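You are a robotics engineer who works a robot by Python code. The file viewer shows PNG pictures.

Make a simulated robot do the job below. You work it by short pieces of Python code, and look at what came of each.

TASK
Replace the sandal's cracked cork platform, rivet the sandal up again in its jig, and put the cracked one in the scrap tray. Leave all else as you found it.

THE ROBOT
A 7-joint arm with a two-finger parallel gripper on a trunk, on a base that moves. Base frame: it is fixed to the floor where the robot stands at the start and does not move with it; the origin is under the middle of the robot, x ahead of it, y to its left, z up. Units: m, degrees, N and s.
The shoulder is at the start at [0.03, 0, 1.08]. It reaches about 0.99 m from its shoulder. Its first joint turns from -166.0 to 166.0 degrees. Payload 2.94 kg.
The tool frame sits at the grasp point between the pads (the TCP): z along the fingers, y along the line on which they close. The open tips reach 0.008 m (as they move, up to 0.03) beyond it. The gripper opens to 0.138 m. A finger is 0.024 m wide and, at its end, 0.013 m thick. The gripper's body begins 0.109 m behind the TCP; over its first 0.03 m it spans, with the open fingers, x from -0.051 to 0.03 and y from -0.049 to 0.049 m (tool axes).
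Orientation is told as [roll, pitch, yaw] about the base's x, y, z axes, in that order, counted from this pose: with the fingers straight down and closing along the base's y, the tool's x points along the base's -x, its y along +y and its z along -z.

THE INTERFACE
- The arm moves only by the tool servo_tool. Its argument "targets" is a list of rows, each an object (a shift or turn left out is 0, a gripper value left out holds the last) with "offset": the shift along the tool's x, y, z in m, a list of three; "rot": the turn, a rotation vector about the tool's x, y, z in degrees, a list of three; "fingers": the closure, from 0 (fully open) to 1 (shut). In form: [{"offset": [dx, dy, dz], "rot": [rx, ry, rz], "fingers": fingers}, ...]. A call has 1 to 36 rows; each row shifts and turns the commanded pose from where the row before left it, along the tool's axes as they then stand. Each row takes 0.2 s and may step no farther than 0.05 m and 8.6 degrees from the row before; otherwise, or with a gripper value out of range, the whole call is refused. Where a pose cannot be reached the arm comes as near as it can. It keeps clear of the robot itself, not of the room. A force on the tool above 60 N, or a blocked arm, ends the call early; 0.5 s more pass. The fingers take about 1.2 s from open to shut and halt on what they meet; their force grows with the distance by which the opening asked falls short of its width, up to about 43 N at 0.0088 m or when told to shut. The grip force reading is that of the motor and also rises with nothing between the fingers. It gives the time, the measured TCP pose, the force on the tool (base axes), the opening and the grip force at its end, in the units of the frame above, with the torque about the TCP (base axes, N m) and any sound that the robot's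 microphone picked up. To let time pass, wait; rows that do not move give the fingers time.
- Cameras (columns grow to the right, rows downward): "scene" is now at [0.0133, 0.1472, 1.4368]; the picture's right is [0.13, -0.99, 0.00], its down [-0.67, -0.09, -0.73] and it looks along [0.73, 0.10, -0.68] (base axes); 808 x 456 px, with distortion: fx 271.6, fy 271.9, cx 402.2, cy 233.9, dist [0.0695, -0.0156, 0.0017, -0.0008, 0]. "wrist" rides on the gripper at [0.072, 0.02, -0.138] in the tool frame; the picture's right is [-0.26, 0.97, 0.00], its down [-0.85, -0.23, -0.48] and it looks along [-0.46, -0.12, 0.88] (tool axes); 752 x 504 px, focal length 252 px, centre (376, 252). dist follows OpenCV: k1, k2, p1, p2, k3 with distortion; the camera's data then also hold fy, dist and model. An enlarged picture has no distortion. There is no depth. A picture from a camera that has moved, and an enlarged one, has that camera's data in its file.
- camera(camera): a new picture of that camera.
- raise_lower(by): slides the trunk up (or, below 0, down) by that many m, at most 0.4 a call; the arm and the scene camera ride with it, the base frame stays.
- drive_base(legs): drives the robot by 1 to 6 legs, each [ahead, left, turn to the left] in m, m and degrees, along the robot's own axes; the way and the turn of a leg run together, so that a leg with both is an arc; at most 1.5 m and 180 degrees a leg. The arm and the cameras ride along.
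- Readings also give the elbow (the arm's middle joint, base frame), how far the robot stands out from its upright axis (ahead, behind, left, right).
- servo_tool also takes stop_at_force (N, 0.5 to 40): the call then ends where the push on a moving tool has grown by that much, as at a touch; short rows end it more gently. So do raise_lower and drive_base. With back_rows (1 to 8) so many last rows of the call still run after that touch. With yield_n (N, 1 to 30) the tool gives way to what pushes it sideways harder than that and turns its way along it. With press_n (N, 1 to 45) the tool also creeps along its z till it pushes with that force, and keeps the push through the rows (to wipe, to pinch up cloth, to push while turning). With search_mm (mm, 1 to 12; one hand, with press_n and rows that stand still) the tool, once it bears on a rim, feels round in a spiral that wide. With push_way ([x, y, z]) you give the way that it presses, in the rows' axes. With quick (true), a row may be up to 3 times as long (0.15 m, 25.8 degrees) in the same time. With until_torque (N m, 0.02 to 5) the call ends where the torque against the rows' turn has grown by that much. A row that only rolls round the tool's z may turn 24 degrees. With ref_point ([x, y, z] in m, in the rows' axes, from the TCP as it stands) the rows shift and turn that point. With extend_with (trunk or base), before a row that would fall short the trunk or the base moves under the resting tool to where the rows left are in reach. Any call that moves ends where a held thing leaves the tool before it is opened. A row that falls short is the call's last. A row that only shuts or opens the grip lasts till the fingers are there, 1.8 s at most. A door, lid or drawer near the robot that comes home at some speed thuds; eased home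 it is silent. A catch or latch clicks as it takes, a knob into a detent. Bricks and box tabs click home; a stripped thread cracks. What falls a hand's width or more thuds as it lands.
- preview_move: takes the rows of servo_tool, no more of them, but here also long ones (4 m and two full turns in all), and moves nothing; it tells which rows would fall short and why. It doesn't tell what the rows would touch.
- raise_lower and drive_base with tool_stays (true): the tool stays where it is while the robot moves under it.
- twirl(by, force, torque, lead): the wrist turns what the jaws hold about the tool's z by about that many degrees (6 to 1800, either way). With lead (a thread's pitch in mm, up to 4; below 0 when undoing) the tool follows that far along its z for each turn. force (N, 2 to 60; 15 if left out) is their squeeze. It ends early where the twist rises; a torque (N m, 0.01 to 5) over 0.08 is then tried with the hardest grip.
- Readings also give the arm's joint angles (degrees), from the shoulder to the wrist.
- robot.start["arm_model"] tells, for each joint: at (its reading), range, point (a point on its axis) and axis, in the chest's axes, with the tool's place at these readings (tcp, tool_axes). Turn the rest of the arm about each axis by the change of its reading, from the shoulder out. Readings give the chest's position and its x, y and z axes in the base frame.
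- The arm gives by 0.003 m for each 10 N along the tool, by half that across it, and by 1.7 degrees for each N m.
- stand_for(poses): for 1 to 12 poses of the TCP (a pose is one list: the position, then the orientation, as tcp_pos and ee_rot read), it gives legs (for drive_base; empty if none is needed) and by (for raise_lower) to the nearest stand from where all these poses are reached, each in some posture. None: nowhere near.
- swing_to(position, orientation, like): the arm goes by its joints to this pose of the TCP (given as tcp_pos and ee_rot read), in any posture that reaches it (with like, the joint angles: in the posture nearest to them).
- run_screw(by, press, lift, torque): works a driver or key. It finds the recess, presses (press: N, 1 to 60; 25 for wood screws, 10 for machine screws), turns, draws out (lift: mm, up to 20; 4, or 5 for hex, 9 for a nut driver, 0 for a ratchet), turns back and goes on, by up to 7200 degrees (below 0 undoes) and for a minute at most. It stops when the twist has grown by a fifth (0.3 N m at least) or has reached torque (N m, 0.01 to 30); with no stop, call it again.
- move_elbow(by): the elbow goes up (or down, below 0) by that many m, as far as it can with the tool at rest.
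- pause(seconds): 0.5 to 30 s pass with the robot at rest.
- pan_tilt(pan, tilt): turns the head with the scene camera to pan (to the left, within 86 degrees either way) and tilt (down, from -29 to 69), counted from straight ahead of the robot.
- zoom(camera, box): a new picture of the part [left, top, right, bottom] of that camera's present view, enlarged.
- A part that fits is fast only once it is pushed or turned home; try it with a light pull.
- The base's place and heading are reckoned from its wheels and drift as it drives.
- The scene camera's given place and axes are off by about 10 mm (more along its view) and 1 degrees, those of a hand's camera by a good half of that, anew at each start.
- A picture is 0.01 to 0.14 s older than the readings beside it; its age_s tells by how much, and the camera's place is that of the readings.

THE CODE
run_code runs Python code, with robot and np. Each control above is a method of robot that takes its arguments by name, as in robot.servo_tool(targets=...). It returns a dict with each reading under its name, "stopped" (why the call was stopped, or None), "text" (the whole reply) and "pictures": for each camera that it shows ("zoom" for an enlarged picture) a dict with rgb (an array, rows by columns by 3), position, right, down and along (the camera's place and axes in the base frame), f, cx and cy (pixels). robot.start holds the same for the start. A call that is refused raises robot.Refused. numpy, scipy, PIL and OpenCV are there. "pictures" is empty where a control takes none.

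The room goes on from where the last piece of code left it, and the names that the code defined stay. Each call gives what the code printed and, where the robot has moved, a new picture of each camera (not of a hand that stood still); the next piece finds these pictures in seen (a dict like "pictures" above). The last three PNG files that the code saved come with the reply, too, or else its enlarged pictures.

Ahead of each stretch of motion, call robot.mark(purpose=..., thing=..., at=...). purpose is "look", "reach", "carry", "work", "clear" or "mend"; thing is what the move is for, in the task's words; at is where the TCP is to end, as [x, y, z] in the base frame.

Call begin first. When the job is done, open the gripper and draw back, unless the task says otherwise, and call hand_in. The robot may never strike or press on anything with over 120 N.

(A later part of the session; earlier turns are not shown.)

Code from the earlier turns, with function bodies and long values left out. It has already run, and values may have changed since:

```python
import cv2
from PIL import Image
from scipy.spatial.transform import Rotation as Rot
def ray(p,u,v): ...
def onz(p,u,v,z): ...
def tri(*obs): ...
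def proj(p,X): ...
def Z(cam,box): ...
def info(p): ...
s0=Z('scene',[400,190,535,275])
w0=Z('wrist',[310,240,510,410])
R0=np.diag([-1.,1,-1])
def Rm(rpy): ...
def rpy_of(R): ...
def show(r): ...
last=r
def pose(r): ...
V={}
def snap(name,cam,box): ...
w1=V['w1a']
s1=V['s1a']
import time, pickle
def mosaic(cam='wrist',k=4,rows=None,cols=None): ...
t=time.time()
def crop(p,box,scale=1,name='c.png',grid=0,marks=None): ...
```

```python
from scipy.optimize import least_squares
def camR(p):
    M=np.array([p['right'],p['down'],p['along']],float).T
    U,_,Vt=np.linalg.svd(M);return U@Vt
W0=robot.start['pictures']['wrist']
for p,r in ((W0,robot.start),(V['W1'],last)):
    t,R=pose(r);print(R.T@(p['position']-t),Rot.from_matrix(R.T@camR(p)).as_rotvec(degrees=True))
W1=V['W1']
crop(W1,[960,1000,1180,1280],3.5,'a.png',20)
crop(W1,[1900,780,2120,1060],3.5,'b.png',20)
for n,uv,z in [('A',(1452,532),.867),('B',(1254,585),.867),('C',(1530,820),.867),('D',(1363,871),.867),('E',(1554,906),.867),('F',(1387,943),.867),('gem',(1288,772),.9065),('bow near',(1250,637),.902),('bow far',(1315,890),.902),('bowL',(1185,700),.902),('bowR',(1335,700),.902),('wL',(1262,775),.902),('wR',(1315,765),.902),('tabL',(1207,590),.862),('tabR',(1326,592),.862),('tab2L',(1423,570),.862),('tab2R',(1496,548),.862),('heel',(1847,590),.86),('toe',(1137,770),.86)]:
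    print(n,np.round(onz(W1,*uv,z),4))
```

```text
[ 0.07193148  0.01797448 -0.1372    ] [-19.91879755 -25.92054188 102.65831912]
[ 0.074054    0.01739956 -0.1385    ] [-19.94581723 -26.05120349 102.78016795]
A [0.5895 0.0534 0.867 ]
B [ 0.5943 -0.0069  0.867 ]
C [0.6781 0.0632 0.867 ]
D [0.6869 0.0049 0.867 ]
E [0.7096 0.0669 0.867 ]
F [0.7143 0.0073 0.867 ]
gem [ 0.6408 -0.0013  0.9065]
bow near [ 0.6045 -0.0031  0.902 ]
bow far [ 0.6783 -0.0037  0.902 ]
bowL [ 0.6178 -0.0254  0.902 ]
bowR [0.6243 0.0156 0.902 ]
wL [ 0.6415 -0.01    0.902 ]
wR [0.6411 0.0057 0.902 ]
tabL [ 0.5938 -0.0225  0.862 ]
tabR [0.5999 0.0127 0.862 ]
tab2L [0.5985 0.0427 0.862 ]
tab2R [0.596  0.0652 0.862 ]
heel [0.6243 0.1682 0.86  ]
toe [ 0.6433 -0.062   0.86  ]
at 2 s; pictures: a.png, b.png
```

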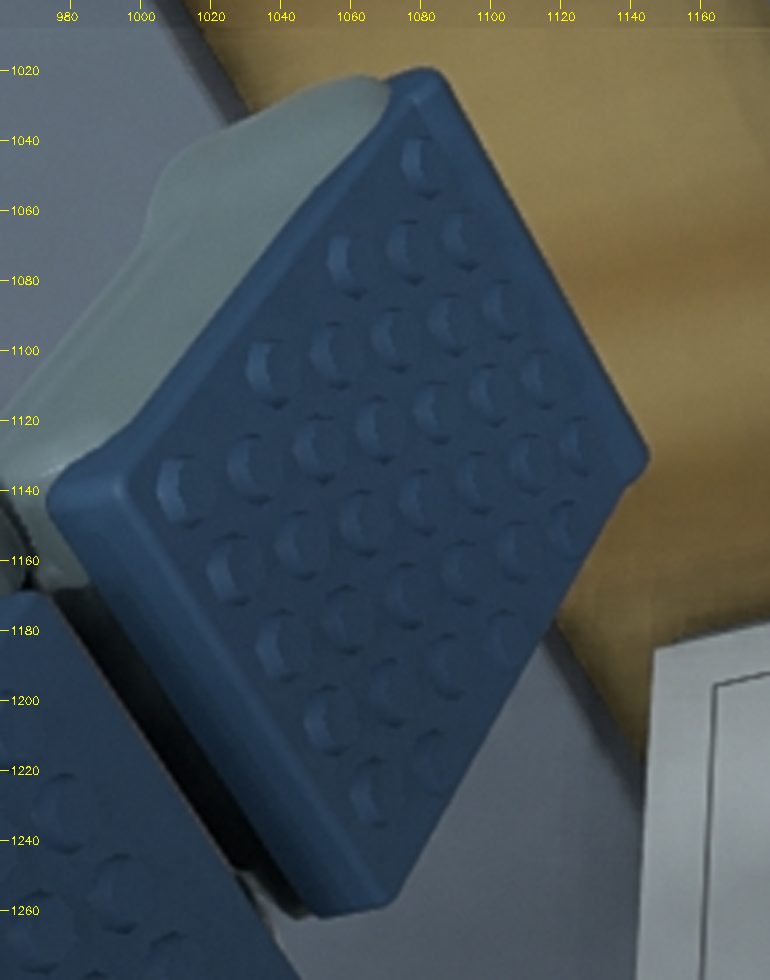

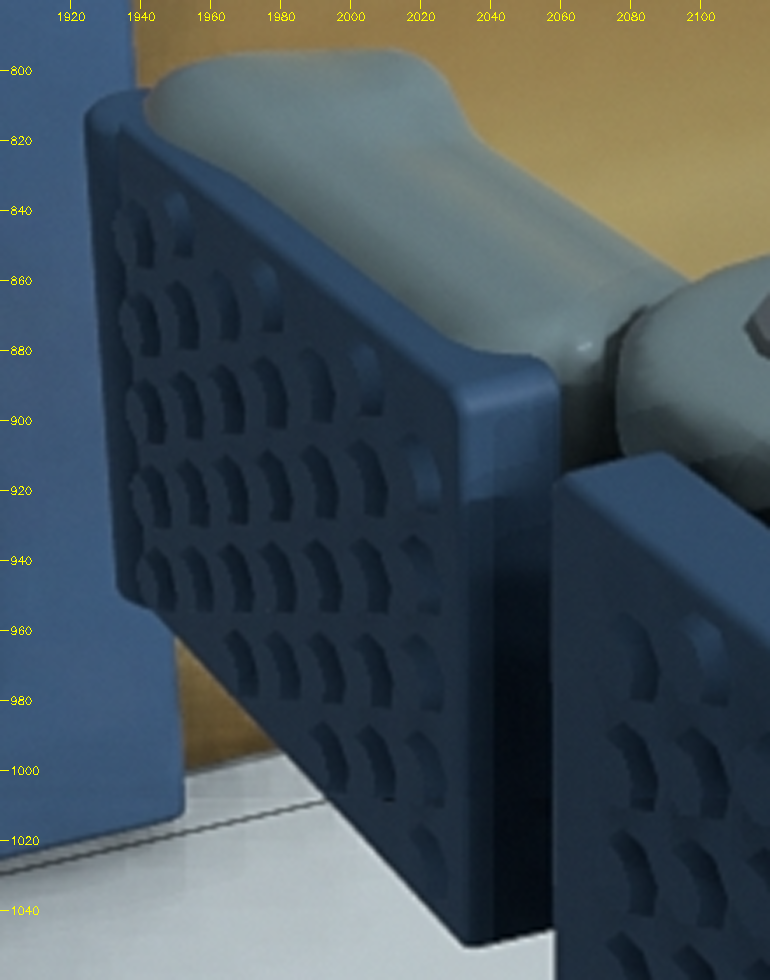

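```python
Mt=np.array([0.0713,0.0186,-0.138]);MR=R0.T@camR(W0)   # given mount in the tool frame
LOG=[]
def toolpose(p):
    R=camR(p)@MR.T;return np.array(p['position'])-R@Mt,R
def now():
    p=robot.camera(camera='wrist')['pictures']['wrist'];return toolpose(p)
def rows_for(t0,Ra,way,f0=None,step=0.035,rstep=7.0,nmin=1,ease=True):
    # way: list of (pos,R,fingers); one flowing path through all of them
    P=[(np.array(t0),Ra,f0)]+[(np.array(a,float),b,c) for a,b,c in way]
    L=[0]
    for a,b in zip(P[:-1],P[1:]):
        L.append(L[-1]+max(np.linalg.norm(b[0]-a[0])/step,np.degrees(Rot.from_matrix(a[1].T@b[1]).magnitude())/rstep,1e-6))
    n=max(nmin,int(np.ceil(L[-1]+(1 if ease and L[-1]>1 else 0))))
    w=np.ones(n)
    if ease and n>=3: w[0]=w[-1]=0.5
    s=np.cumsum(w)/w.sum()*L[-1]
    rows=[];t,R=P[0][0],P[0][1]
    for x in s:
        i=min(max(np.searchsorted(L,x-1e-9)-1,0),len(P)-2);u=(x-L[i])/(L[i+1]-L[i]);a,b=P[i],P[i+1]
        tn=a[0]+u*(b[0]-a[0]);Rn=a[1]@Rot.from_rotvec(u*Rot.from_matrix(a[1].T@b[1]).as_rotvec()).as_matrix()
        row={'offset':(R.T@(tn-t)).tolist(),'rot':Rot.from_matrix(R.T@Rn).as_rotvec(degrees=True).tolist()}
        if b[2] is not None: row['fingers']=float(b[2])
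        rows.append(row);t,R=tn,Rn
    return rows
def rep(r,tag=''):
    global last,cur
    last=r;cur=now();LOG.append((cur,r['tcp_pos'],r['ee_rot']))
    extra=[l for l in r['text'].split('\n') if not l.startswith(('time_s','tcp_pos','ee_rot','wrist_force','moment','grip_width','grasp_force','joint angles','elbow','trunk','robot x','stands out','chest','head pan','at '))]
    print(tag,'t',r['time_s'],'pos',np.round(cur[0],4),'rpy',np.round(rpy_of(cur[1]),2),'F',r['wrist_force'],'M',r['moment'],'w',r['grip_width'],'g',r['grasp_force'],'stop',r['stopped'],extra)
def go(way,step=0.035,rstep=7.0,nmin=1,ease=True,tail=0,tag='',**kw):
    rows=rows_for(cur[0],cur[1],way,None,step,rstep,nmin,ease)+[{} if False else {'offset':[0,0,0]} for _ in range(tail)]
    r=robot.servo_tool(targets=rows,**kw);rep(r,tag);return r
def clos(w): return float(np.clip(1-w/0.138,0,1))
cur=now();print(cur[0],rpy_of(cur[1]))
Ry=Rm([0,0,6.5])
robot.mark(purpose='reach',thing='near rivet cap of the instep strap',at=[0.584,0.053,0.975])
r=go([([0.584,0.053,0.975],Ry,clos(0.028))],nmin=6)
print(r['text'],r['pictures'].keys())
V['W2']=mosaic();W2=V['W2']
crop(W2,[0,0,3008,2016],0.45,'a.png',200)
```

```text
[0.64720007 0.05998129 1.0507203 ] [-0.03844752 -0.08649113  6.15431482]
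 t 3.5 pos [0.5849 0.0551 0.9778] rpy [-0.18 -0.09  6.6 ] F [-0.3, 0.8, 0.1] M [0.05, 0.0, 0.0] w 0.0275 g 0.5 stop None ["joints allow a turn about the tool's z of: [160.0, -180.0]"]
time_s: 3.5
tcp_pos: [0.5853, 0.0553, 0.9769]
ee_rot: [0.0, -0.1, 6.7]
wrist_force: [-0.3, 0.8, 0.1]
moment: [0.05, 0.0, 0.0]
grip_width: 0.0275
grasp_force: 0.5
joint angles: [-1.2, 1.7, 10.0, 126.7, -0.4, 51.6, 11.1]
elbow: [0.3049, -0.0326, 1.4399]
joints allow a turn about the tool's z of: [160.0, -180.0]
trunk travel left (down, up): [-0.3, 0.154]
robot x, y, heading: [0.2306, -0.0489, 6.0]
stands out: [0.415, 0.283, 0.283, 0.283]
chest position: [0.2322, -0.0488, 1.0789]
chest axes: [[0.9941, 0.1083, 0.0], [-0.1083, 0.9941, 0.0], [0.0, 0.0, 1.0]]
head pan, tilt: [7.5, 42.7] dict_keys([])
at 4 s; pictures: scene, wrist, a.png
```

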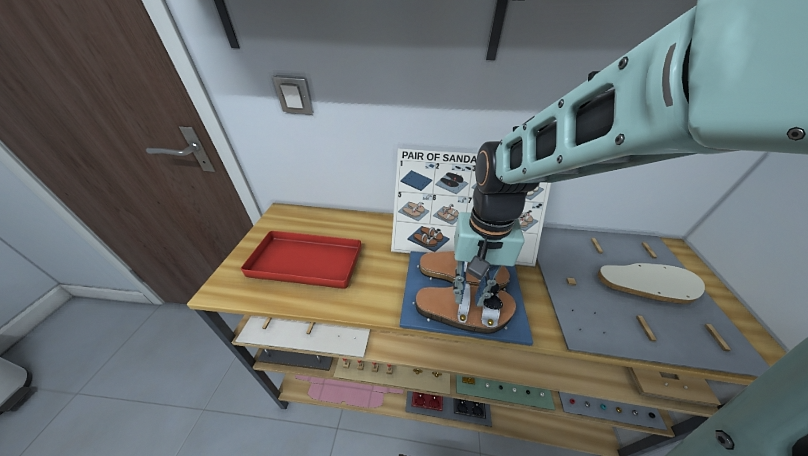

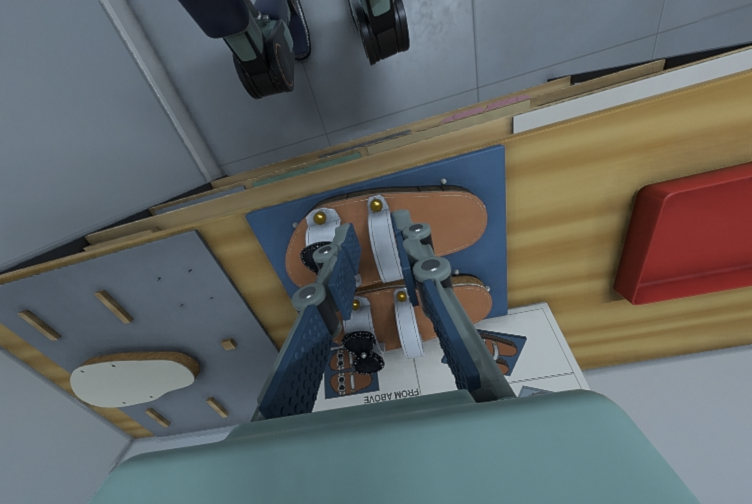

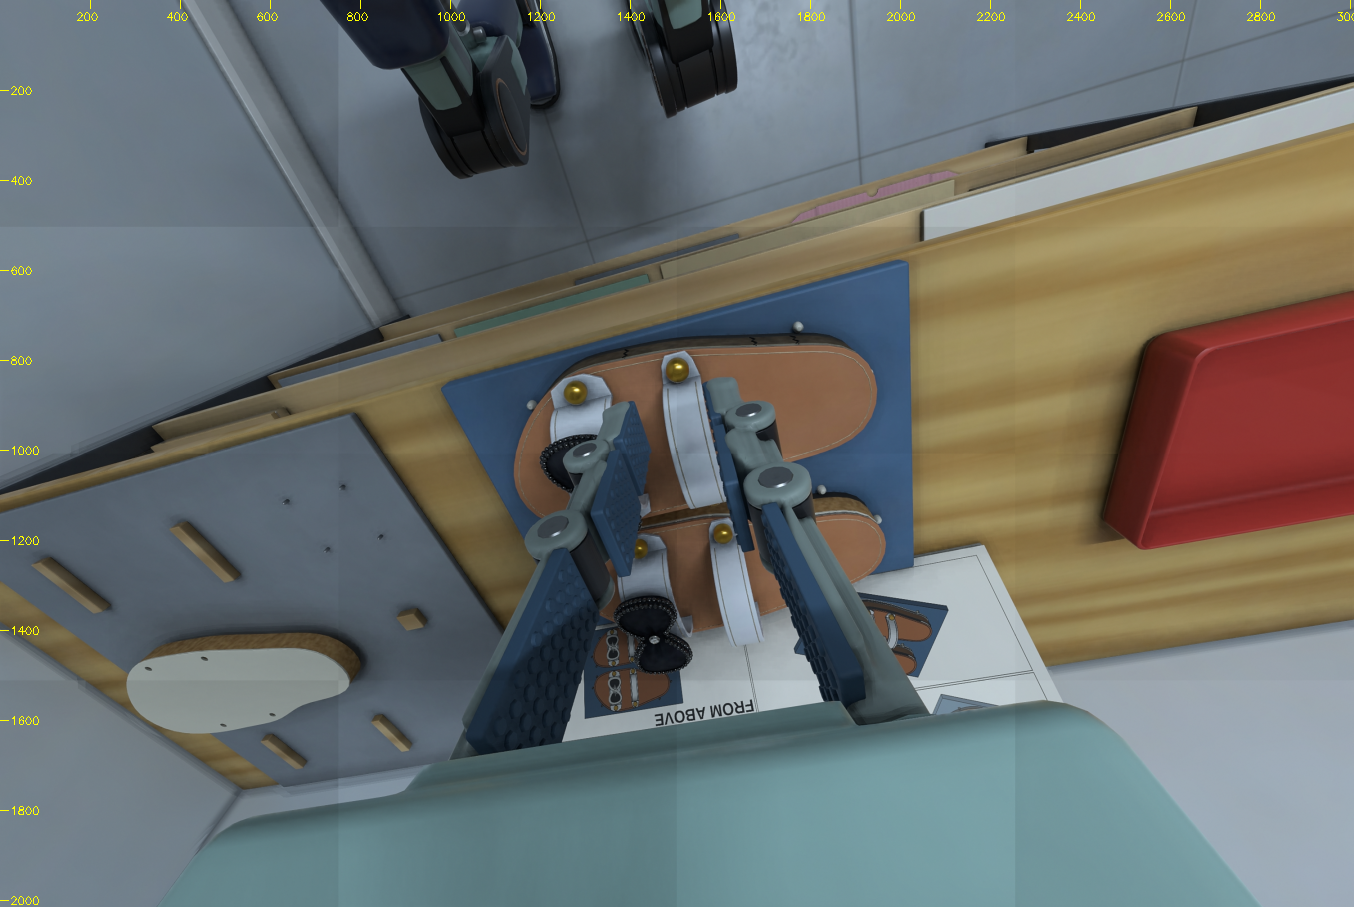

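```python
sift=cv2.SIFT_create(nfeatures=0,contrastThreshold=0.012,edgeThreshold=8)
def gray(p):
    if 'g' not in p: p['g']=cv2.cvtColor(p['rgb'],cv2.COLOR_RGB2GRAY)
    return p['g']
def feats(p):
    if 'kp' not in p:
        k,d=sift.detectAndCompute(gray(p),None)
        d=np.sqrt(d/(d.sum(1,keepdims=True)+1e-6))
        p['kp']=np.array([a.pt for a in k])+0.25;p['ks']=np.array([a.size for a in k]);p['de']=d.astype(np.float32)
    return p['kp'],p['de']
def match(p,q,ratio=0.8):
    k1,d1=feats(p);k2,d2=feats(q)
    m=cv2.BFMatcher().knnMatch(d1,d2,k=2)
    return np.array([(a.queryIdx,a.trainIdx) for a,b in m if a.distance<ratio*b.distance])
t=time.time();m=match(W1,W2);print(len(W1['kp']),len(W2['kp']),len(m),time.time()-t)
good=[]
for i,j in m:
    a,b=W1['kp'][i],W2['kp'][j]
    if np.linalg.norm(a-b)<8: continue
    X,e=tri((W1,*a),(W2,*b))
    if e[0]<0.003 and -0.1<X[2]<1.2 and np.linalg.norm(X-W2['position'])>0.1: good.append((i,j,*X,e[0]))
good=np.array(good);print(len(good),np.median(good[:,-1]))
crop(W2,[0,0,3008,2016],0.45,'a.png',200,marks=W2['kp'][good[:,1].astype(int)])
crop(W2,[1180,720,1860,1260],1.7,'b.png',50)
```

```text
5608 4619 489 4.307783365249634
276 0.00021241598617067556
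at 4 s; pictures: a.png, b.png
```

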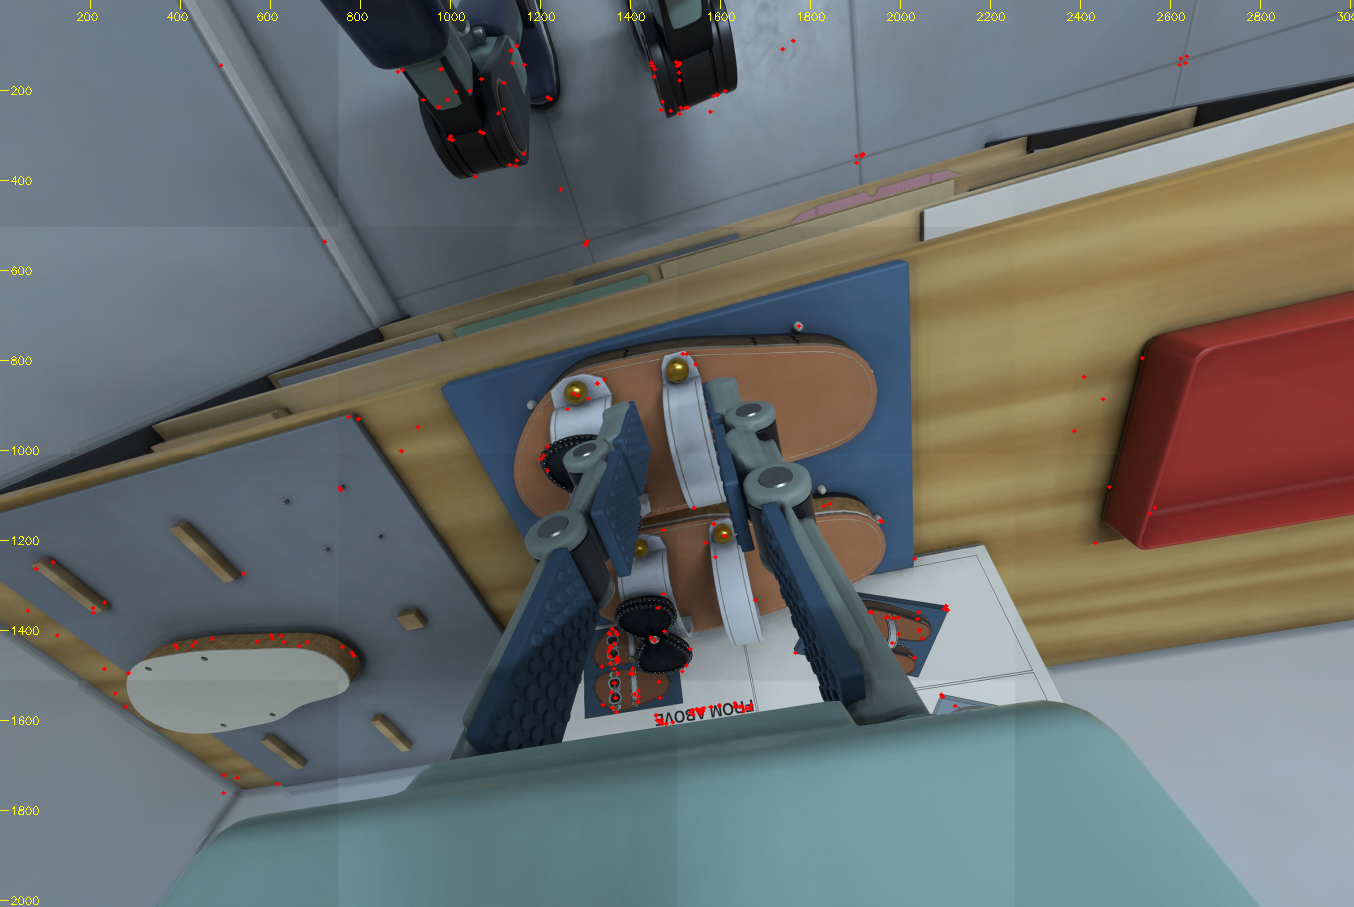

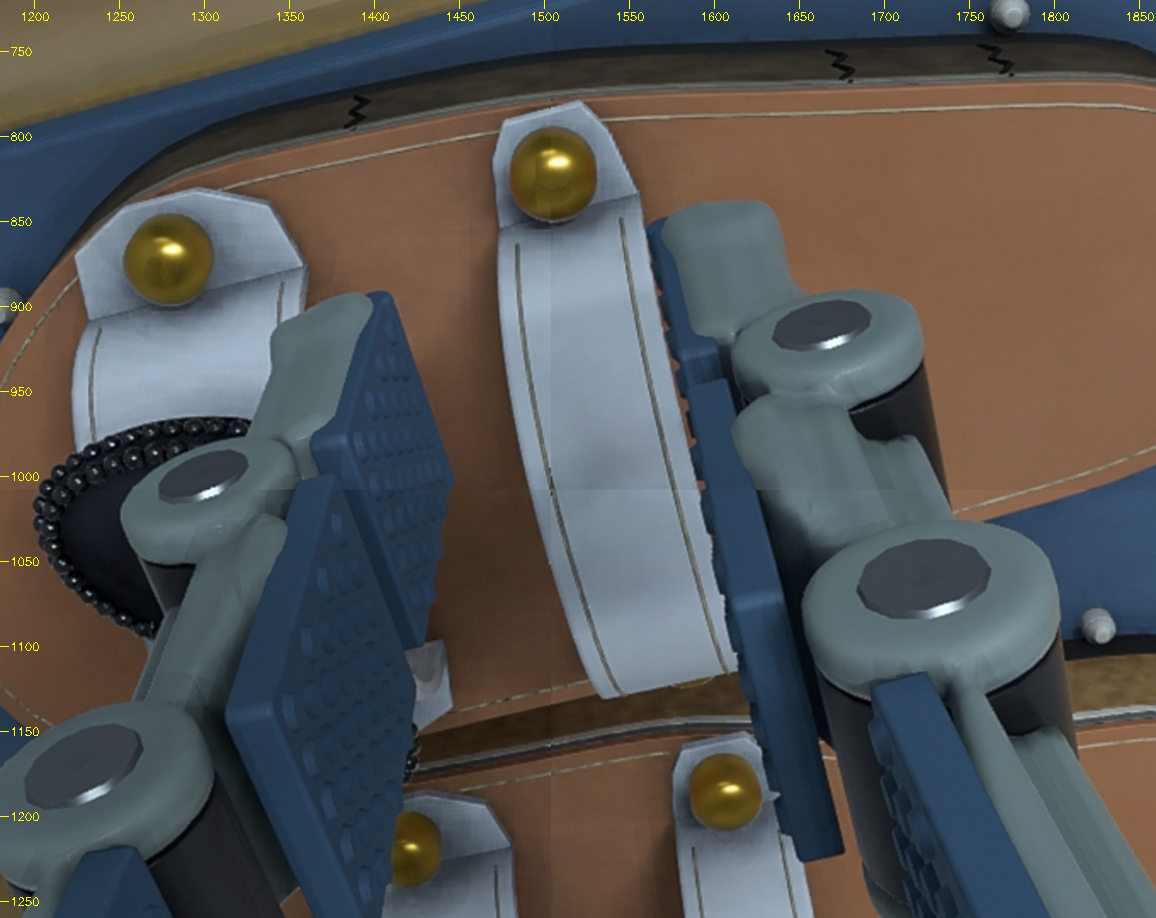

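```python
def rim_fit(p,c,rx,ry=None,n=72,span=0.3,chan=None,sign=0,circle=False,mask=None):
    # edge points along rays from c, then a robust ellipse
    ry=ry or rx;im=cv2.GaussianBlur(p['rgb'][max(0,int(c[1]-3*ry)):int(c[1]+3*ry),max(0,int(c[0]-3*rx)):int(c[0]+3*rx)].astype(np.float32),(0,0),0.7)
    o=np.array([max(0,int(c[0]-3*rx)),max(0,int(c[1]-3*ry))])
    F=chan(im) if chan else im
    pts=[]
    for a in np.linspace(0,2*np.pi,n,endpoint=False):
        if mask is not None and not mask(np.degrees(a)): continue
        s=np.linspace(1-span,1+span,61);x=c[0]+s*rx*np.cos(a);y=c[1]+s*ry*np.sin(a)
        v=cv2.remap(F,(x-o[0]-.5).astype(np.float32)[None],(y-o[1]-.5).astype(np.float32)[None],cv2.INTER_LINEAR)[0]
        g=np.gradient(v,axis=0);g=np.linalg.norm(g,axis=1) if g.ndim>1 else (g*sign if sign else abs(g))
        g=np.convolve(g,np.ones(5)/5,'same');k=np.argmax(g);pts.append((x[k],y[k]))
    return np.array(pts)
ims=[]
for p,c in [(W1,(896,1166)),(W1,(2155,871)),(W1,(683,1411)),(W1,(2443,1049)),(W2,(1299.5,1000)),(W2,(1663,911)),(W2,(1229,1171)),(W2,(1723.5,1059.5))]:
    ims.append(crop(p,[int(c[0])-80,int(c[1])-50,int(c[0])+80,int(c[1])+50],3,None,20,marks=[c]))
Image.fromarray(np.vstack([np.hstack(ims[i:i+2]) for i in range(0,8,2)])).save('a.png')
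crop(W2,[1320,870,1480,1120],4,'b.png',20)
crop(W2,[1540,820,1700,1070],4,'c.png',20)
```

```text
at 4 s; pictures: a.png, b.png, c.png
```

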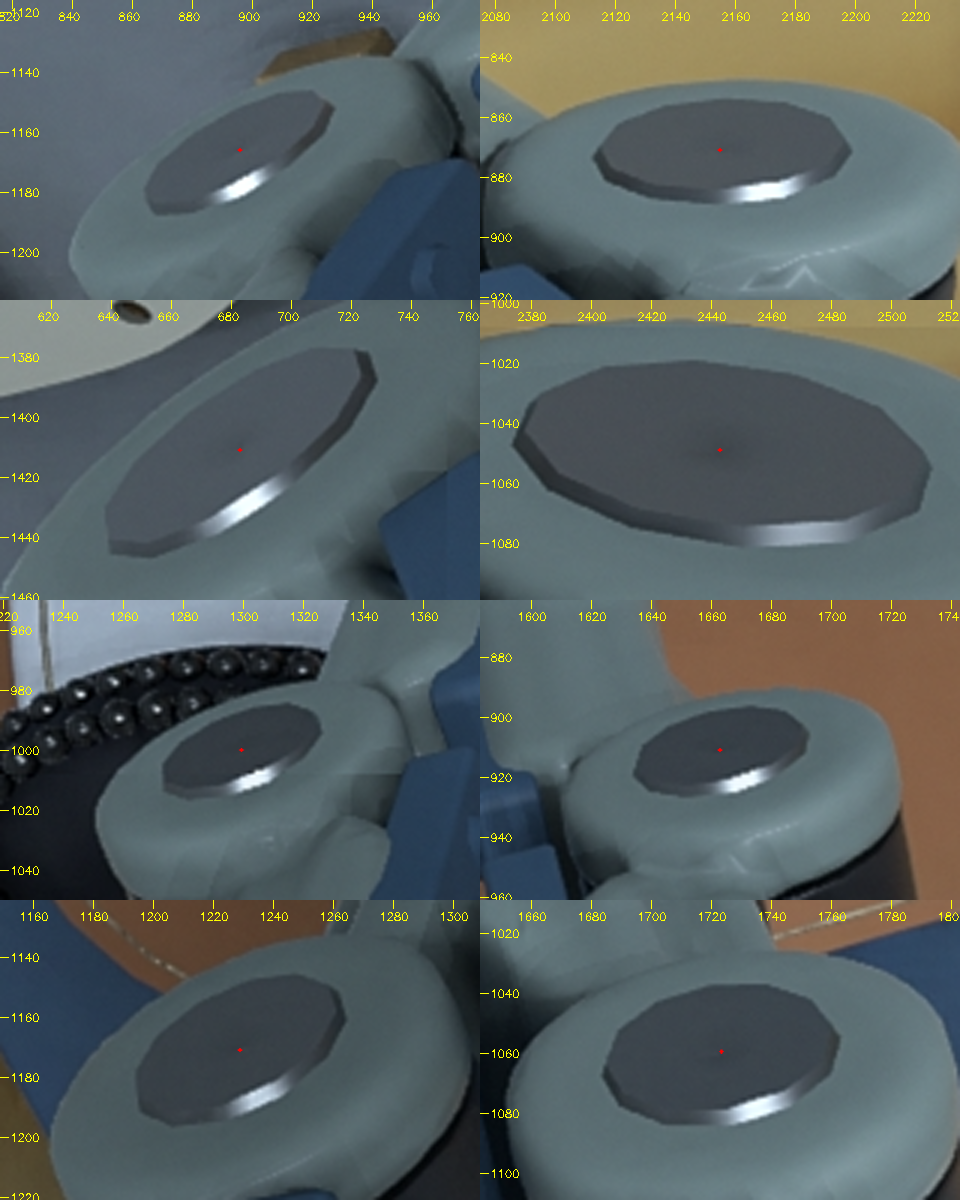

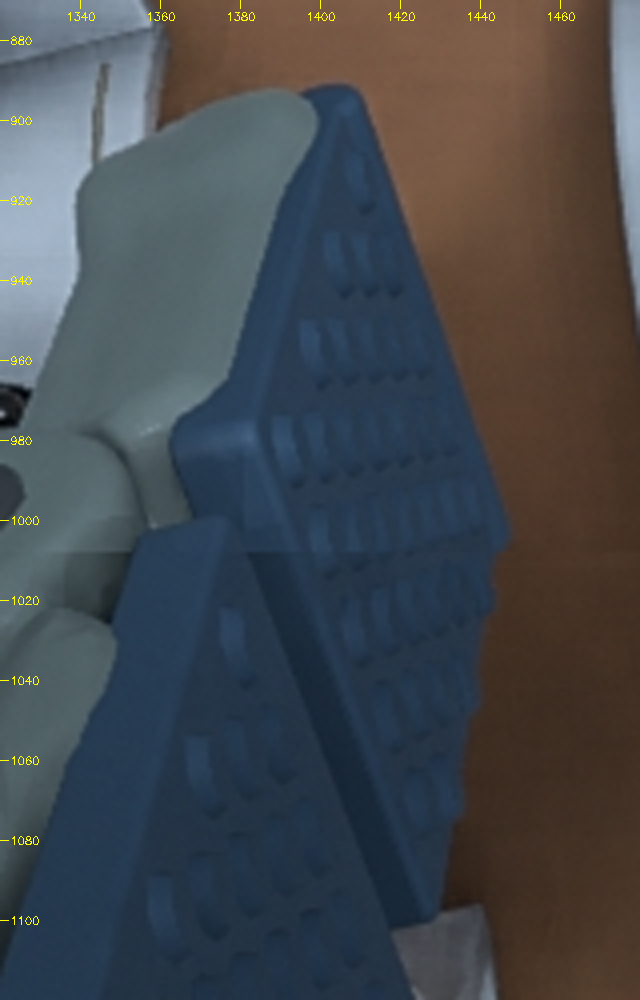

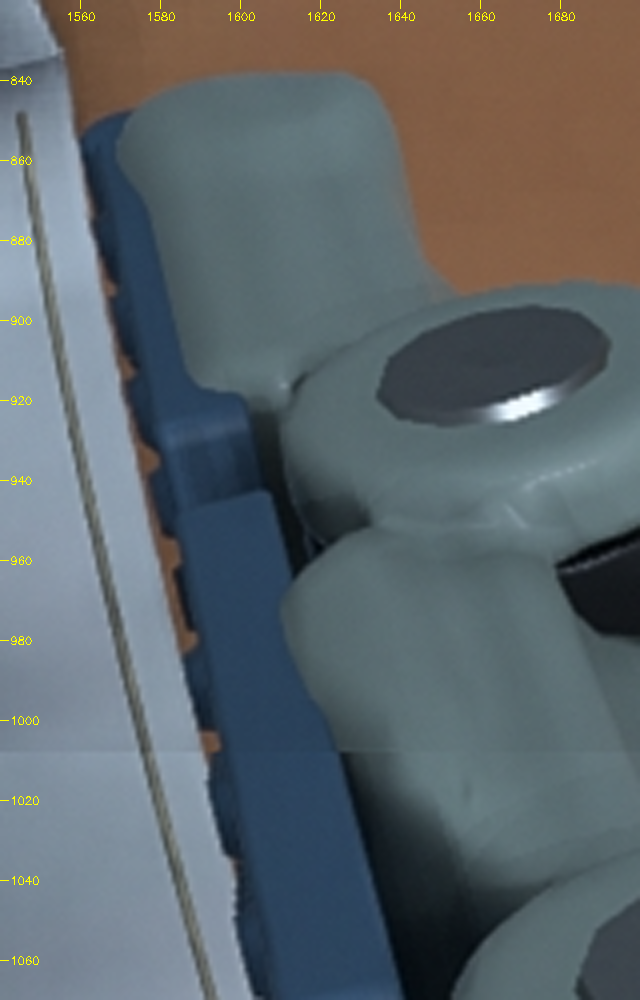

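```python
F4=1008.7
def pj(Xc,p=None): 
    return np.stack([1504+F4*Xc[...,0]/Xc[...,2],1008+F4*Xc[...,1]/Xc[...,2]],-1)
def t2c(X,dm):  # tool point -> camera, with mount correction dm (t in tool axes, rotvec in tool axes)
    R=Rot.from_rotvec(dm[3:]).as_matrix()@MR;return (np.array(X)-(Mt+dm[:3]))@R
fobs=[(0,0,-1,(895.8,1166.6)),(0,0,1,(2155.6,871.3)),(0,1,-1,(683.2,1411.6)),(0,1,1,(2443.5,1050)),
      (1,0,-1,(1299.7,1000.5)),(1,0,1,(1663.3,911.3)),(1,1,-1,(1229,1171)),(1,1,1,(1723.3,1060.5))]
lobs=[(0,.0115,-1,(1084.5,1022)),(0,-.0115,-1,(1143.5,1130)),(0,.0115,1,(1926,813)),(0,-.0115,1,(1935,947)),(1,.0115,-1,(1407.5,894)),(1,-.0115,-1,(1445.5,1003)),(1,.0115,1,(1562,856))]
bobs=[(0,.011,-1,(994.5,1139)),(0,-.011,-1,(1069,1256)),(0,.011,1,(2031.5,895)),(0,-.011,1,(2033,1047)),(1,.011,-1,(1382.5,978)),(1,-.011,-1,(1427,1098)),(1,.011,1,(1582.5,929))]
ws=[0.138,0.0275]
def fres(dm,q):
    a0,b0,c0,a1,b1,c1,e,lb,bb,bc=q;res=[]
    for v,k,s,uv in fobs:
        a,b,c=((a0,b0,c0),(a1,b1,c1))[k];res+=list((pj(t2c([a,s*(b+ws[v]/2),c+e*v],dm))-uv)/0.7)
    for v,x,s,uv in lobs: res+=list((pj(t2c([x,s*(lb+ws[v]/2),0.0073+e*v],dm))-uv)/2)
    for v,x,s,uv in bobs: res+=list((pj(t2c([x,s*(bb+ws[v]/2),bc+e*v],dm))-uv)/2)
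    return np.array(res)
q0=np.array([.013,.012,-.025,.014,.015,-.06,.02,0,0,-.02])
sol=least_squares(lambda x:np.r_[fres(x[:6],x[6:]),x[:3]/0.006,x[3:6]/0.012],np.r_[np.zeros(6),q0],x_scale=0.001)
print(np.round(sol.x[:3]*1000,2),np.degrees(sol.x[3:6]),np.round(sol.x[6:]*1000,2));print(np.round(sol.fun,1))
C=np.linalg.inv(sol.jac.T@sol.jac);print(np.sqrt(np.diag(C))*1000)
```

```text
[ 2.46  2.8  -2.05] [ 0.42166692 -0.32162321  0.10038576] [ 12.8   13.87 -28.98  12.35  14.93 -69.    21.61   0.47   1.7  -24.76]
[-0.1  0.3 -0.3 -0.4 -0.4 -0.1 -0.3  0.1  0.   0.   0.1  0.3  0.1 -0.1
  0.3  0.1  0.4  0.4  0.1  0.3  0.1  0.1  0.6 -0.   0.7 -0.1  0.2 -0.4
  0.2 -0.7  0.3  0.6 -0.8 -0.8 -0.   0.6  1.  -1.   0.6  0.5 -0.1 -1.4
 -0.6  0.9  0.4  0.5 -0.3  0.6 -0.5  0.1]
[0.78836634 0.24875268 0.84581125 1.16853588 6.06810888 0.89887437
 0.23787571 0.11958176 0.55204312 0.43690648 0.13447318 0.53771003
 0.2623839  0.21742955 0.17372279 0.48950055]
at 4 s; pictures: none, as the robot has not moved
```

```python
dm=sol.x[:6].copy();qf=sol.x[6:].copy()
def cam_from_tool(t,R,dm): return t+R@(Mt+dm[:3]),R@Rot.from_rotvec(dm[3:]).as_matrix()@MR
def tool_from_cam(c,Rc,dm):
    R=Rc@(Rot.from_rotvec(dm[3:]).as_matrix()@MR).T;return c-R@(Mt+dm[:3]),R
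def prior_tool(p):
    t1,R1=toolpose(p);t2,R2=p['tcp']
    return (t1+t2)/2,R1@Rot.from_rotvec(0.5*Rot.from_matrix(R1.T@R2).as_rotvec()).as_matrix()
def initview(p): p['c'],p['Rc']=cam_from_tool(*prior_tool(p),dm)
def P(p,X):
    Xc=(np.array(X,float)-p['c'])@p['Rc'];return np.stack([p['cx']+p['f']*Xc[...,0]/Xc[...,2],p['cy']+p['f']*Xc[...,1]/Xc[...,2]],-1)
def Ray(p,uv):
    uv=np.array(uv,float);d=np.stack([(uv[...,0]-p['cx'])/p['f'],(uv[...,1]-p['cy'])/p['f'],np.ones(uv.shape[:-1])],-1)@p['Rc'].T
    return d/np.linalg.norm(d,axis=-1,keepdims=True)
def OnZ(p,uv,z):
    d=Ray(p,uv);return p['c']+d*((z-p['c'][2])/d[...,2])[...,None]
def Tri(obs):
    A=np.zeros((3,3));b=np.zeros(3)
    for p,uv in obs:
        d=Ray(p,uv);M=np.eye(3)-np.outer(d,d);A+=M;b+=M@p['c']
    X=np.linalg.solve(A+1e-12*np.eye(3),b);return X,np.array([np.linalg.norm(P(p,X)-uv) for p,uv in obs])
def gold(im): return (im[...,0]+im[...,1]-2*im[...,2])/(im.sum(-1)+30)*100
def ball(p,uv,rpx,mask=None,dbg=None):
    c=np.array(uv,float)
    for it,span in enumerate((0.35,0.18,0.12)):
        pts=rim_fit(p,c,rpx,span=span,chan=gold,sign=-1,mask=mask)
        d=np.c_[(pts[:,0]-p['cx'])/p['f'],(pts[:,1]-p['cy'])/p['f'],np.ones(len(pts))];d/=np.linalg.norm(d,axis=1)[:,None]
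        def f(x):
            a=np.array([(x[0]-p['cx'])/p['f'],(x[1]-p['cy'])/p['f'],1]);a/=np.linalg.norm(a);return np.arccos(np.clip(d@a,-1,1))*p['f']-x[2]
        s=least_squares(f,[*c,rpx],loss='cauchy',f_scale=0.4);c=s.x[:2];rpx=np.median(np.linalg.norm(pts-c,axis=1))
    if dbg is not None: dbg.append(crop(p,[int(c[0])-60,int(c[1])-60,int(c[0])+60,int(c[1])+60],2.5,None,0,marks=list(pts)+[c]))
    return c,s.x[2]/p['f'],np.median(abs(s.fun))
MAN={}   # name -> {view: uv}
def skew(v): 
    Zr=np.zeros(len(v));return np.stack([np.stack([Zr,-v[:,2],v[:,1]],1),np.stack([v[:,2],Zr,-v[:,0]],1),np.stack([-v[:,1],v[:,0],Zr],1)],1)
PAIR={}
def pair(a,b,tol=8):
    p,q=V[a],V[b];m=match(p,q,0.82)
    if len(m)==0: PAIR[a,b]=np.zeros((0,2),int);return
    keep=[]
    for i,j in m:
        u,v=p['kp'][i],q['kp'][j]
        if np.linalg.norm(u-v)<3 or p['ks'][i]>22 or q['ks'][j]>22: continue
        X,e=Tri([(p,u),(q,v)])
        if e.max()<tol and -0.1<X[2]<1.15 and X[0]>0.5 and min(np.linalg.norm(X-p['c']),np.linalg.norm(X-q['c']))>0.1 and (X-p['c'])@p['Rc'][:,2]>0 and static(X,p,q): keep.append((i,j))
    PAIR[a,b]=np.array(keep,int).reshape(-1,2)
def static(X,p,q): return True
def tracks(names):
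    par={}
    def fd(x):
        while par.setdefault(x,x)!=x: par[x]=par[par[x]];x=par[x]
        return x
    for (a,b),m in PAIR.items():
        if a in names and b in names:
            for i,j in m: par[fd((a,tuple(np.round(V[a]['kp'][i],2))))]=fd((b,tuple(np.round(V[b]['kp'][j],2))))
    G={}
    for x in list(par): G.setdefault(fd(x),[]).append(x)
    T=[(None,{a:np.array(u) for a,u in g},1.0) for g in G.values() if len({a for a,_ in g})==len(g)]
    T+=[(n,{a:np.array(u,float) for a,u in o.items() if a in names},0.5) for n,o in MAN.items() if sum(a in names for a in o)>=2]
    return T
def BA(names,iters=12,verbose=True):
    global dm,qf,PTS,TR
    T=tracks(names);X=[];T2=[]
    for n,o,s in T:
        x,e=Tri([(V[a],u) for a,u in o.items()])
        if e.max()<10 or n: X.append(x);T2.append((n,o,s))
    T=T2;X=np.array(X);ix={a:i for i,a in enumerate(names)};nv=len(names)
    oi=np.array([k for k,(n,o,s) in enumerate(T) for a in o]);ov=np.array([ix[a] for n,o,s in T for a in o]);ou=np.array([u for n,o,s in T for u in o.values()]);osg=np.array([s for n,o,s in T for a in o])
    pri=[prior_tool(V[a]) for a in names];N=6*nv+16
    for it in range(iters):
        c=np.array([V[a]['c'] for a in names]);Rc=np.array([V[a]['Rc'] for a in names])
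        D=X[oi]-c[ov];Xc=np.einsum('nji,nj->ni',Rc[ov],D);r=pj(Xc)-ou;e=np.linalg.norm(r,axis=1)/osg
        sc=max(0.8,4*0.6**it);w=1/(1+(e/sc)**2)/(osg*0.6)**2
        Jp=np.zeros((len(r),2,3));Jp[:,0,0]=Jp[:,1,1]=F4/Xc[:,2];Jp[:,:,2]=-F4*Xc[:,:2]/Xc[:,2:]**2
        JX=Jp@Rc[ov].transpose(0,2,1);Jc=np.concatenate([-JX,JX@skew(D)],2)
        H=np.zeros((N,N));g=np.zeros(N);Hx=np.zeros((len(X),3,3));gx=np.zeros((len(X),3));Wm=np.zeros((len(X),N,3))
        np.add.at(Hx,oi,w[:,None,None]*JX.transpose(0,2,1)@JX);np.add.at(gx,oi,w[:,None]*np.einsum('nij,ni->nj',JX,r))
        Hc=w[:,None,None]*Jc.transpose(0,2,1)@Jc;gc=w[:,None]*np.einsum('nij,ni->nj',Jc,r);Wc=w[:,None,None]*Jc.transpose(0,2,1)@JX
        for v in range(nv):
            k=ov==v;H[6*v:6*v+6,6*v:6*v+6]+=Hc[k].sum(0);g[6*v:6*v+6]+=gc[k].sum(0);Wm[oi[k],6*v:6*v+6]=Wc[k]
        def pres(x,v):
            t,R=tool_from_cam(c[v]+x[:3],Rot.from_rotvec(x[3:6]).as_matrix()@Rc[v],dm+x[6:])
            return np.r_[(t-pri[v][0])/0.0007,Rot.from_matrix(R@pri[v][1].T).as_rotvec()/0.0012]
        def nj(f,n):
            f0=f(np.zeros(n));return f0,np.array([(f(np.eye(n)[k]*1e-6)-f0)/1e-6 for k in range(n)]).T
        for v in range(nv):
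            f0,J=nj(lambda x:pres(x,v),12);id_=np.r_[6*v:6*v+6,6*nv:6*nv+6];H[np.ix_(id_,id_)]+=J.T@J;g[id_]+=J.T@f0
        f0,J=nj(lambda x:np.r_[fres(dm+x[:6],qf+x[6:]),(dm+x[:6])/np.r_[[.006]*3,[.012]*3]],16);H[6*nv:,6*nv:]+=J.T@J;g[6*nv:]+=J.T@f0
        Hi=np.linalg.inv(Hx+np.eye(3)*100);WH=Wm@Hi
        S_=H-np.einsum('pik,pjk->ij',WH,Wm,optimize=True);d=-np.linalg.solve(S_,g-np.einsum('pik,pk->i',WH,gx))
        X=X-np.einsum('pij,pj->pi',Hi,gx+np.einsum('pik,i->pk',Wm,d))
        for v,a in enumerate(names): V[a]['c']=c[v]+d[6*v:6*v+3];V[a]['Rc']=Rot.from_rotvec(d[6*v+3:6*v+6]).as_matrix()@Rc[v]
        dm=dm+d[6*nv:6*nv+6];qf=qf+d[6*nv+6:]
    PTS={n:X[k] for k,(n,o,s) in enumerate(T) if n};TR=(T,X,oi,ov,e*osg,names)
    Cv=np.linalg.inv(S_)
    for v,a in enumerate(names):
        t,R=tool_from_cam(V[a]['c'],V[a]['Rc'],dm);V[a]['tool']=(t,R);k=ov==v
        if verbose is True or (verbose and v>=nv-verbose): print(a,'tool',np.round(t,4),np.round(rpy_of(R),2),'-prior mm',np.round((t-pri[v][0])*1000,2),'inl',int((e[k]*osg[k]<1).sum()),'/',k.sum(),'med',np.round(np.median(e[k]*osg[k]),2))
    if verbose: print('dm',np.round(dm[:3]*1000,2),np.round(np.degrees(dm[3:]),3),'sd',np.round(np.sqrt(np.diag(Cv))[6*nv:6*nv+6]*1000,2))
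for a in('W1','W2'): initview(V[a])
pair('W1','W2')
dbg=[];BR={}
for n,a,uv,rp in [('A','W1',(1452,532),23),('B','W1',(1254,585),24),('E','W1',(1554,906),19),('F','W1',(1387,943),19),('A','W2',(1505,822),26),('B','W2',(1279,872),26),('E','W2',(1607,1185),21)]:
    c,ang,e=ball(V[a],uv,rp,dbg=dbg);MAN.setdefault(n,{})[a]=c;BR[n,a]=ang;print(n,a,c,ang,e)
c,ang,e=ball(W1,(1530,820),20,mask=lambda a:-20<a<170,dbg=dbg);Cuv=c;print(c,ang)
Image.fromarray(np.vstack([np.hstack(dbg[:4]),np.hstack(dbg[4:])])).save('a.png')
KF=['W1','W2'];BA(KF)
for (n,a),ang in BR.items():
    if n in PTS: print(n,a,np.round(PTS[n],4),'dia',2*np.sin(ang)*np.linalg.norm(PTS[n]-V[a]['c']))
```

```text
A W1 [1452.64361254  533.12574509] 0.019497175662242013 0.22200375154648277
B W1 [1255.09211484  585.79654704] 0.019464971717882345 0.3980242588817049
E W1 [1555.21585265  907.20301187] 0.018520533588962385 0.23245232123526804
F W1 [1387.67473278  944.27202382] 0.01824290342578437 0.3569278501320312
A W2 [1505.38876205  822.45491519] 0.025141301120112505 0.40074289106132355
B W2 [1279.49897221  872.440265  ] 0.02447686937450058 0.39830698186026225
E W2 [1606.65996594 1185.90397605] 0.020930869167351766 0.2715435304022513
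[1531.90124953  823.961029  ] 0.01634011416298886
W1 tool [0.6483 0.0608 1.0505] [-0.04 -0.03  6.17] -prior mm [-0.08 -0.02  0.07] inl 122 / 148 med 0.16
W2 tool [0.5852 0.0552 0.9773] [-0.07 -0.11  6.66] -prior mm [ 0.08  0.02 -0.07] inl 148 / 148 med 0.12
dm [ 2.37  2.82 -2.13] [ 0.426 -0.279  0.104] sd [0.68 0.23 0.76 1.12 5.15 0.87]
A W1 [0.5897 0.0548 0.8728] dia 0.01242944561932755
B W1 [ 0.5943 -0.0048  0.8728] dia 0.012774312702422696
E W1 [0.7093 0.0682 0.8718] dia 0.012848088285928781
A W2 [0.5897 0.0548 0.8728] dia 0.01295297070512132
B W2 [ 0.5943 -0.0048  0.8728] dia 0.013161294587785196
E W2 [0.7093 0.0682 0.8718] dia 0.013254161593652246
at 4 s; pictures: a.png
```

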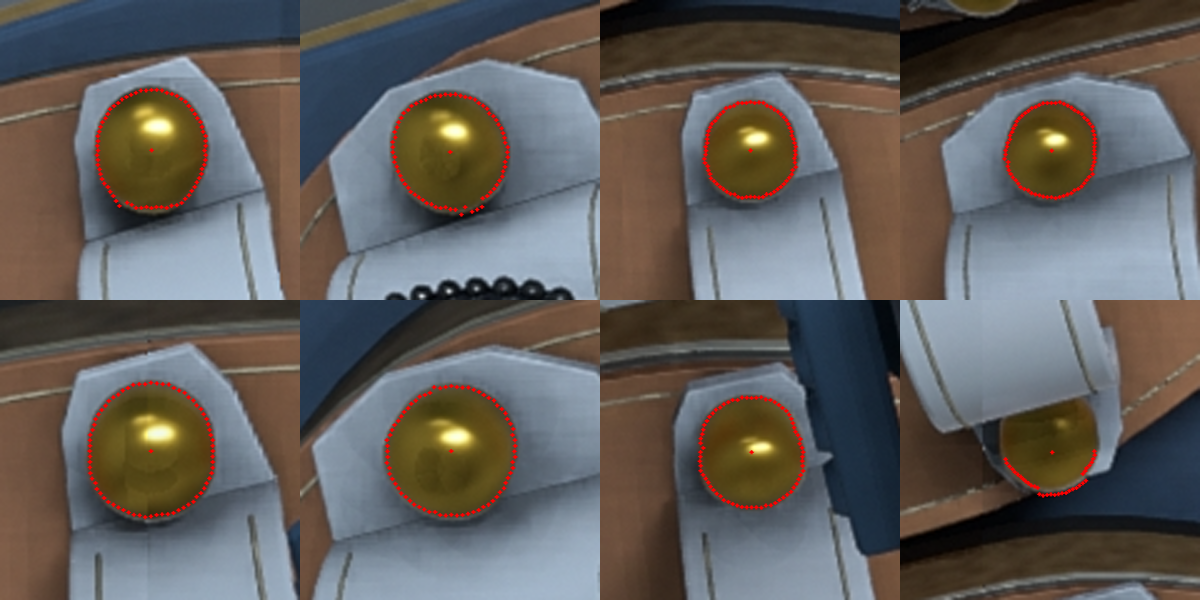

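```python
def key(name,near=None,rows=None,cols=None,verbose=1):
    global cur
    V[name]=mosaic(rows=rows,cols=cols);p=V[name];initview(p)
    t=p['c'];cand=sorted(KF,key=lambda a:np.linalg.norm(V[a]['c']-t)+0.1*Rot.from_matrix(V[a]['Rc'].T@p['Rc']).magnitude())[:near or 4]
    for a in cand: pair(a,name)
    KF.append(name);BA(KF,verbose=verbose);cur=p['tool'];return p
cur=W2['tool'];t_from=cur[0].copy()
robot.mark(purpose='reach',thing='near rivet cap of the instep strap',at=[0.5827,0.054,0.925])
r=go([([0.5827,0.054,0.925],Ry,None)],step=0.02)
W3=key('W3',verbose=True)
crop(W3,[1150,650,1900,1300],1.6,'a.png',50)
```

```text
t 4.8 pos [0.5816 0.0524 0.9237] rpy [-0.1   0.19  6.23] F [-0.4, 0.3, 0.2] M [-0.02, 0.01, 0.01] w 0.0275 g 0.0 stop None ["joints allow a turn about the tool's z of: [160.0, -190.0]"]
W1 tool [0.6486 0.061  1.0506] [-0.03 -0.02  6.18] -prior mm [0.18 0.16 0.17] inl 135 / 171 med 0.22
W2 tool [0.5853 0.0554 0.9767] [-0.06 -0.1   6.66] -prior mm [ 0.16  0.22 -0.67] inl 267 / 334 med 0.21
W3 tool [0.5824 0.0529 0.924 ] [-0.12  0.17  6.21] -prior mm [-0.34 -0.38  0.5 ] inl 242 / 249 med 0.17
dm [ 2.72  2.74 -1.8 ] [ 0.406 -0.441  0.09 ] sd [0.58 0.22 0.68 1.06 4.3  0.83]
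at 5 s; pictures: scene, wrist, a.png
```

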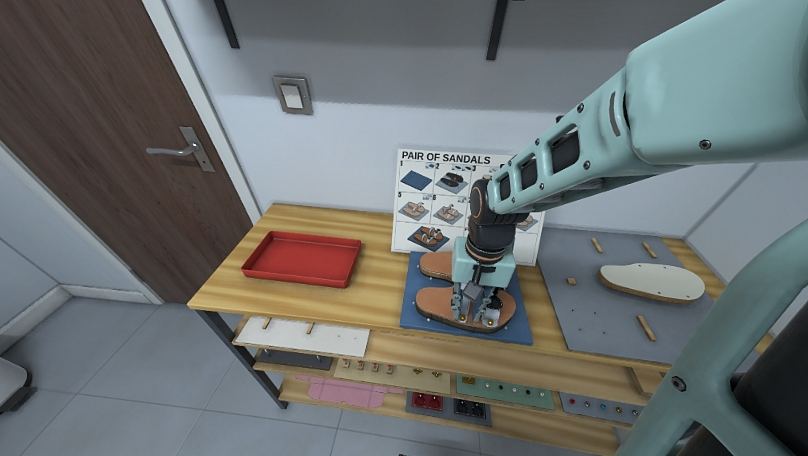

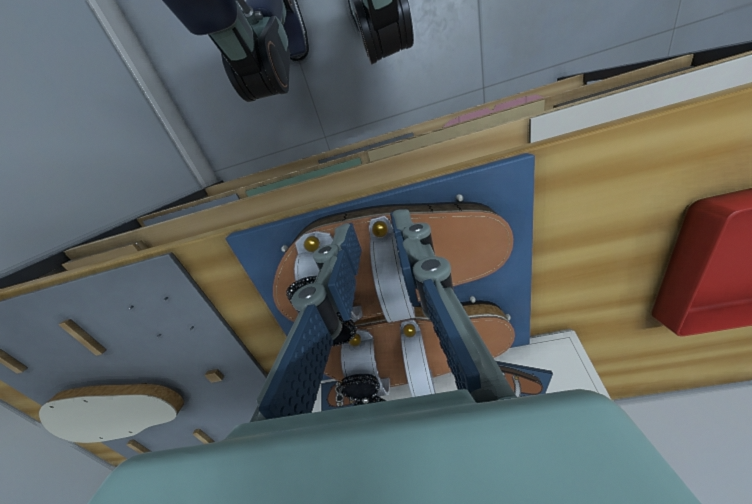

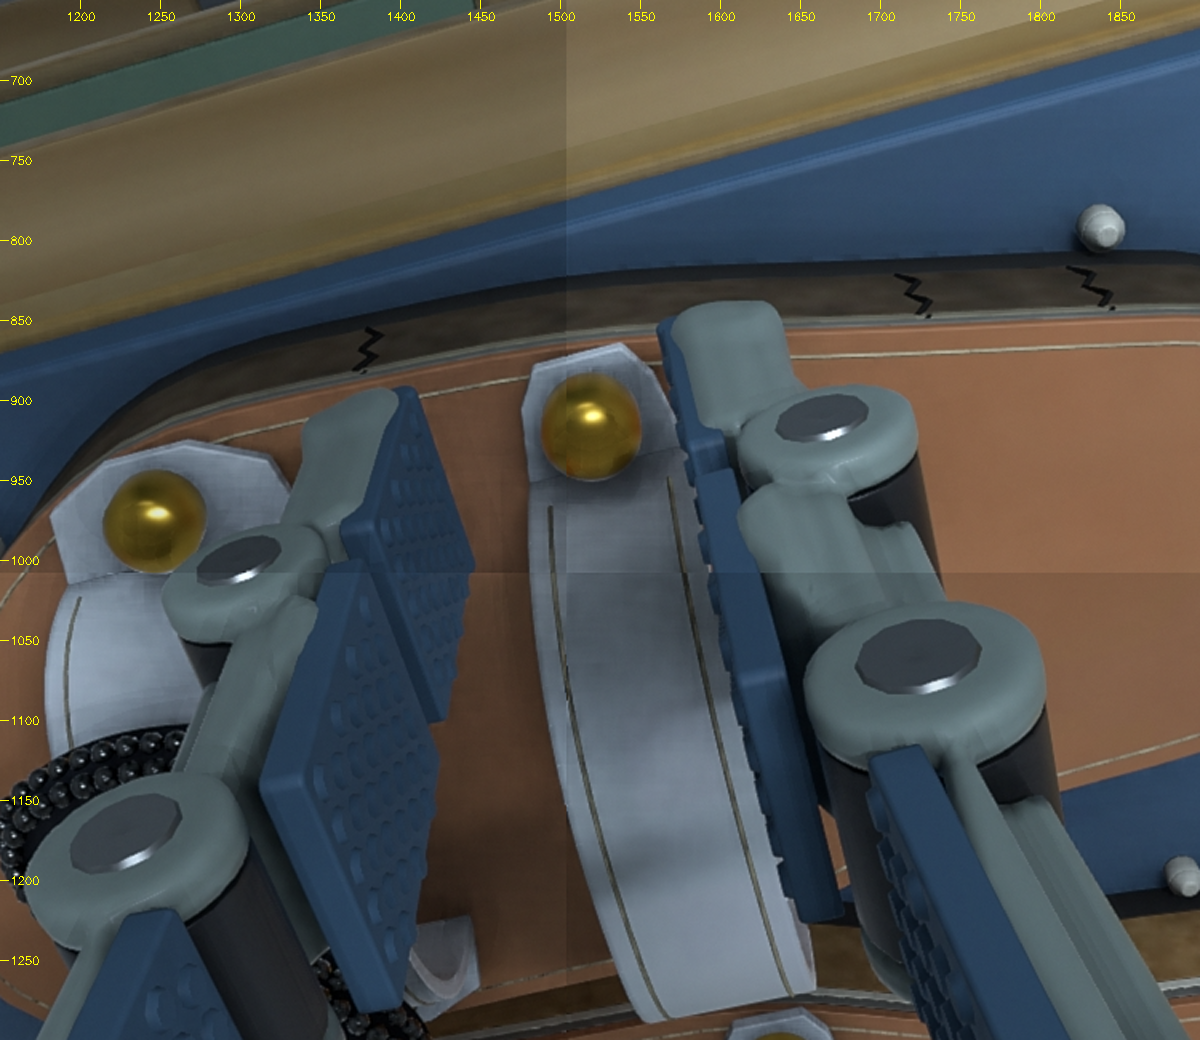

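```python
def gold(im): return (im[...,0]+im[...,1]-2*im[...,2])/(im.sum(-1)+30)*100
dbg=[]
for n,a,uv,rp in [('A','W3',(1520,916),32),('B','W3',(1247,975),32)]:
    c,ang,e=ball(V[a],uv,rp,dbg=dbg);MAN.setdefault(n,{})[a]=c;BR[n,a]=ang;print(n,a,c,ang,e)
BA(KF)
for (n,a),ang in BR.items():
    if n in PTS: print(n,a,np.round(PTS[n],4),'dia',2*np.sin(ang)*np.linalg.norm(PTS[n]-V[a]['c']),P(V[a],PTS[n])-MAN[n][a])
def tiles(items,half=60,scale=4,name='a.png',ncol=3,grid=20):
    ims=[crop(p,[int(c[0])-half,int(c[1])-half,int(c[0])+half,int(c[1])+half],scale,None,grid,marks=m) for p,c,m in items]
    while len(ims)%ncol: ims.append(ims[0]*0)
    Image.fromarray(np.vstack([np.hstack(ims[i:i+ncol]) for i in range(0,len(ims),ncol)])).save(name)
tiles([(V[a],P(V[a],PTS[n]),None) for n in 'AB' for a in ('W1','W2','W3')],80,3)
```

```text
A W3 [1519.14760868  916.77351739] 0.03171825594004073 0.5615933241476689
B W3 [1247.24261369  975.64496956] 0.030043185548776077 0.6811178870356951
W1 tool [0.6486 0.0609 1.0506] [-0.02 -0.02  6.18] -prior mm [0.18 0.15 0.17] inl 134 / 170 med 0.22
W2 tool [0.5853 0.0554 0.9767] [-0.06 -0.1   6.66] -prior mm [ 0.15  0.22 -0.67] inl 265 / 333 med 0.21
W3 tool [0.5824 0.0529 0.9241] [-0.12  0.17  6.21] -prior mm [-0.33 -0.37  0.5 ] inl 242 / 250 med 0.18
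dm [ 2.72  2.74 -1.81] [ 0.407 -0.44   0.09 ] sd [0.58 0.22 0.68 1.06 4.3  0.83]
A W1 [0.5906 0.055  0.8707] dia 0.012506881898591051 [-0.05906842  0.01338157]
B W1 [ 0.5953 -0.005   0.8705] dia 0.012858766200942697 [0.0743179  0.01831797]
E W1 [0.7109 0.0685 0.8699] dia 0.012929583132201987 [ 0.04013565 -0.00812038]
A W2 [0.5906 0.055  0.8707] dia 0.013029844359357926 [-0.07239211 -0.00565169]
B W2 [ 0.5953 -0.005   0.8705] dia 0.013246113809250734 [-0.04555813 -0.07610374]
E W2 [0.7109 0.0685 0.8699] dia 0.013335734616103214 [-0.03611017  0.00702033]
A W3 [0.5906 0.055  0.8707] dia 0.01338312523164494 [ 0.10681805 -0.00561134]
B W3 [ 0.5953 -0.005   0.8705] dia 0.01348517180932772 [-0.01617505  0.04780537]
at 5 s; pictures: a.png
```

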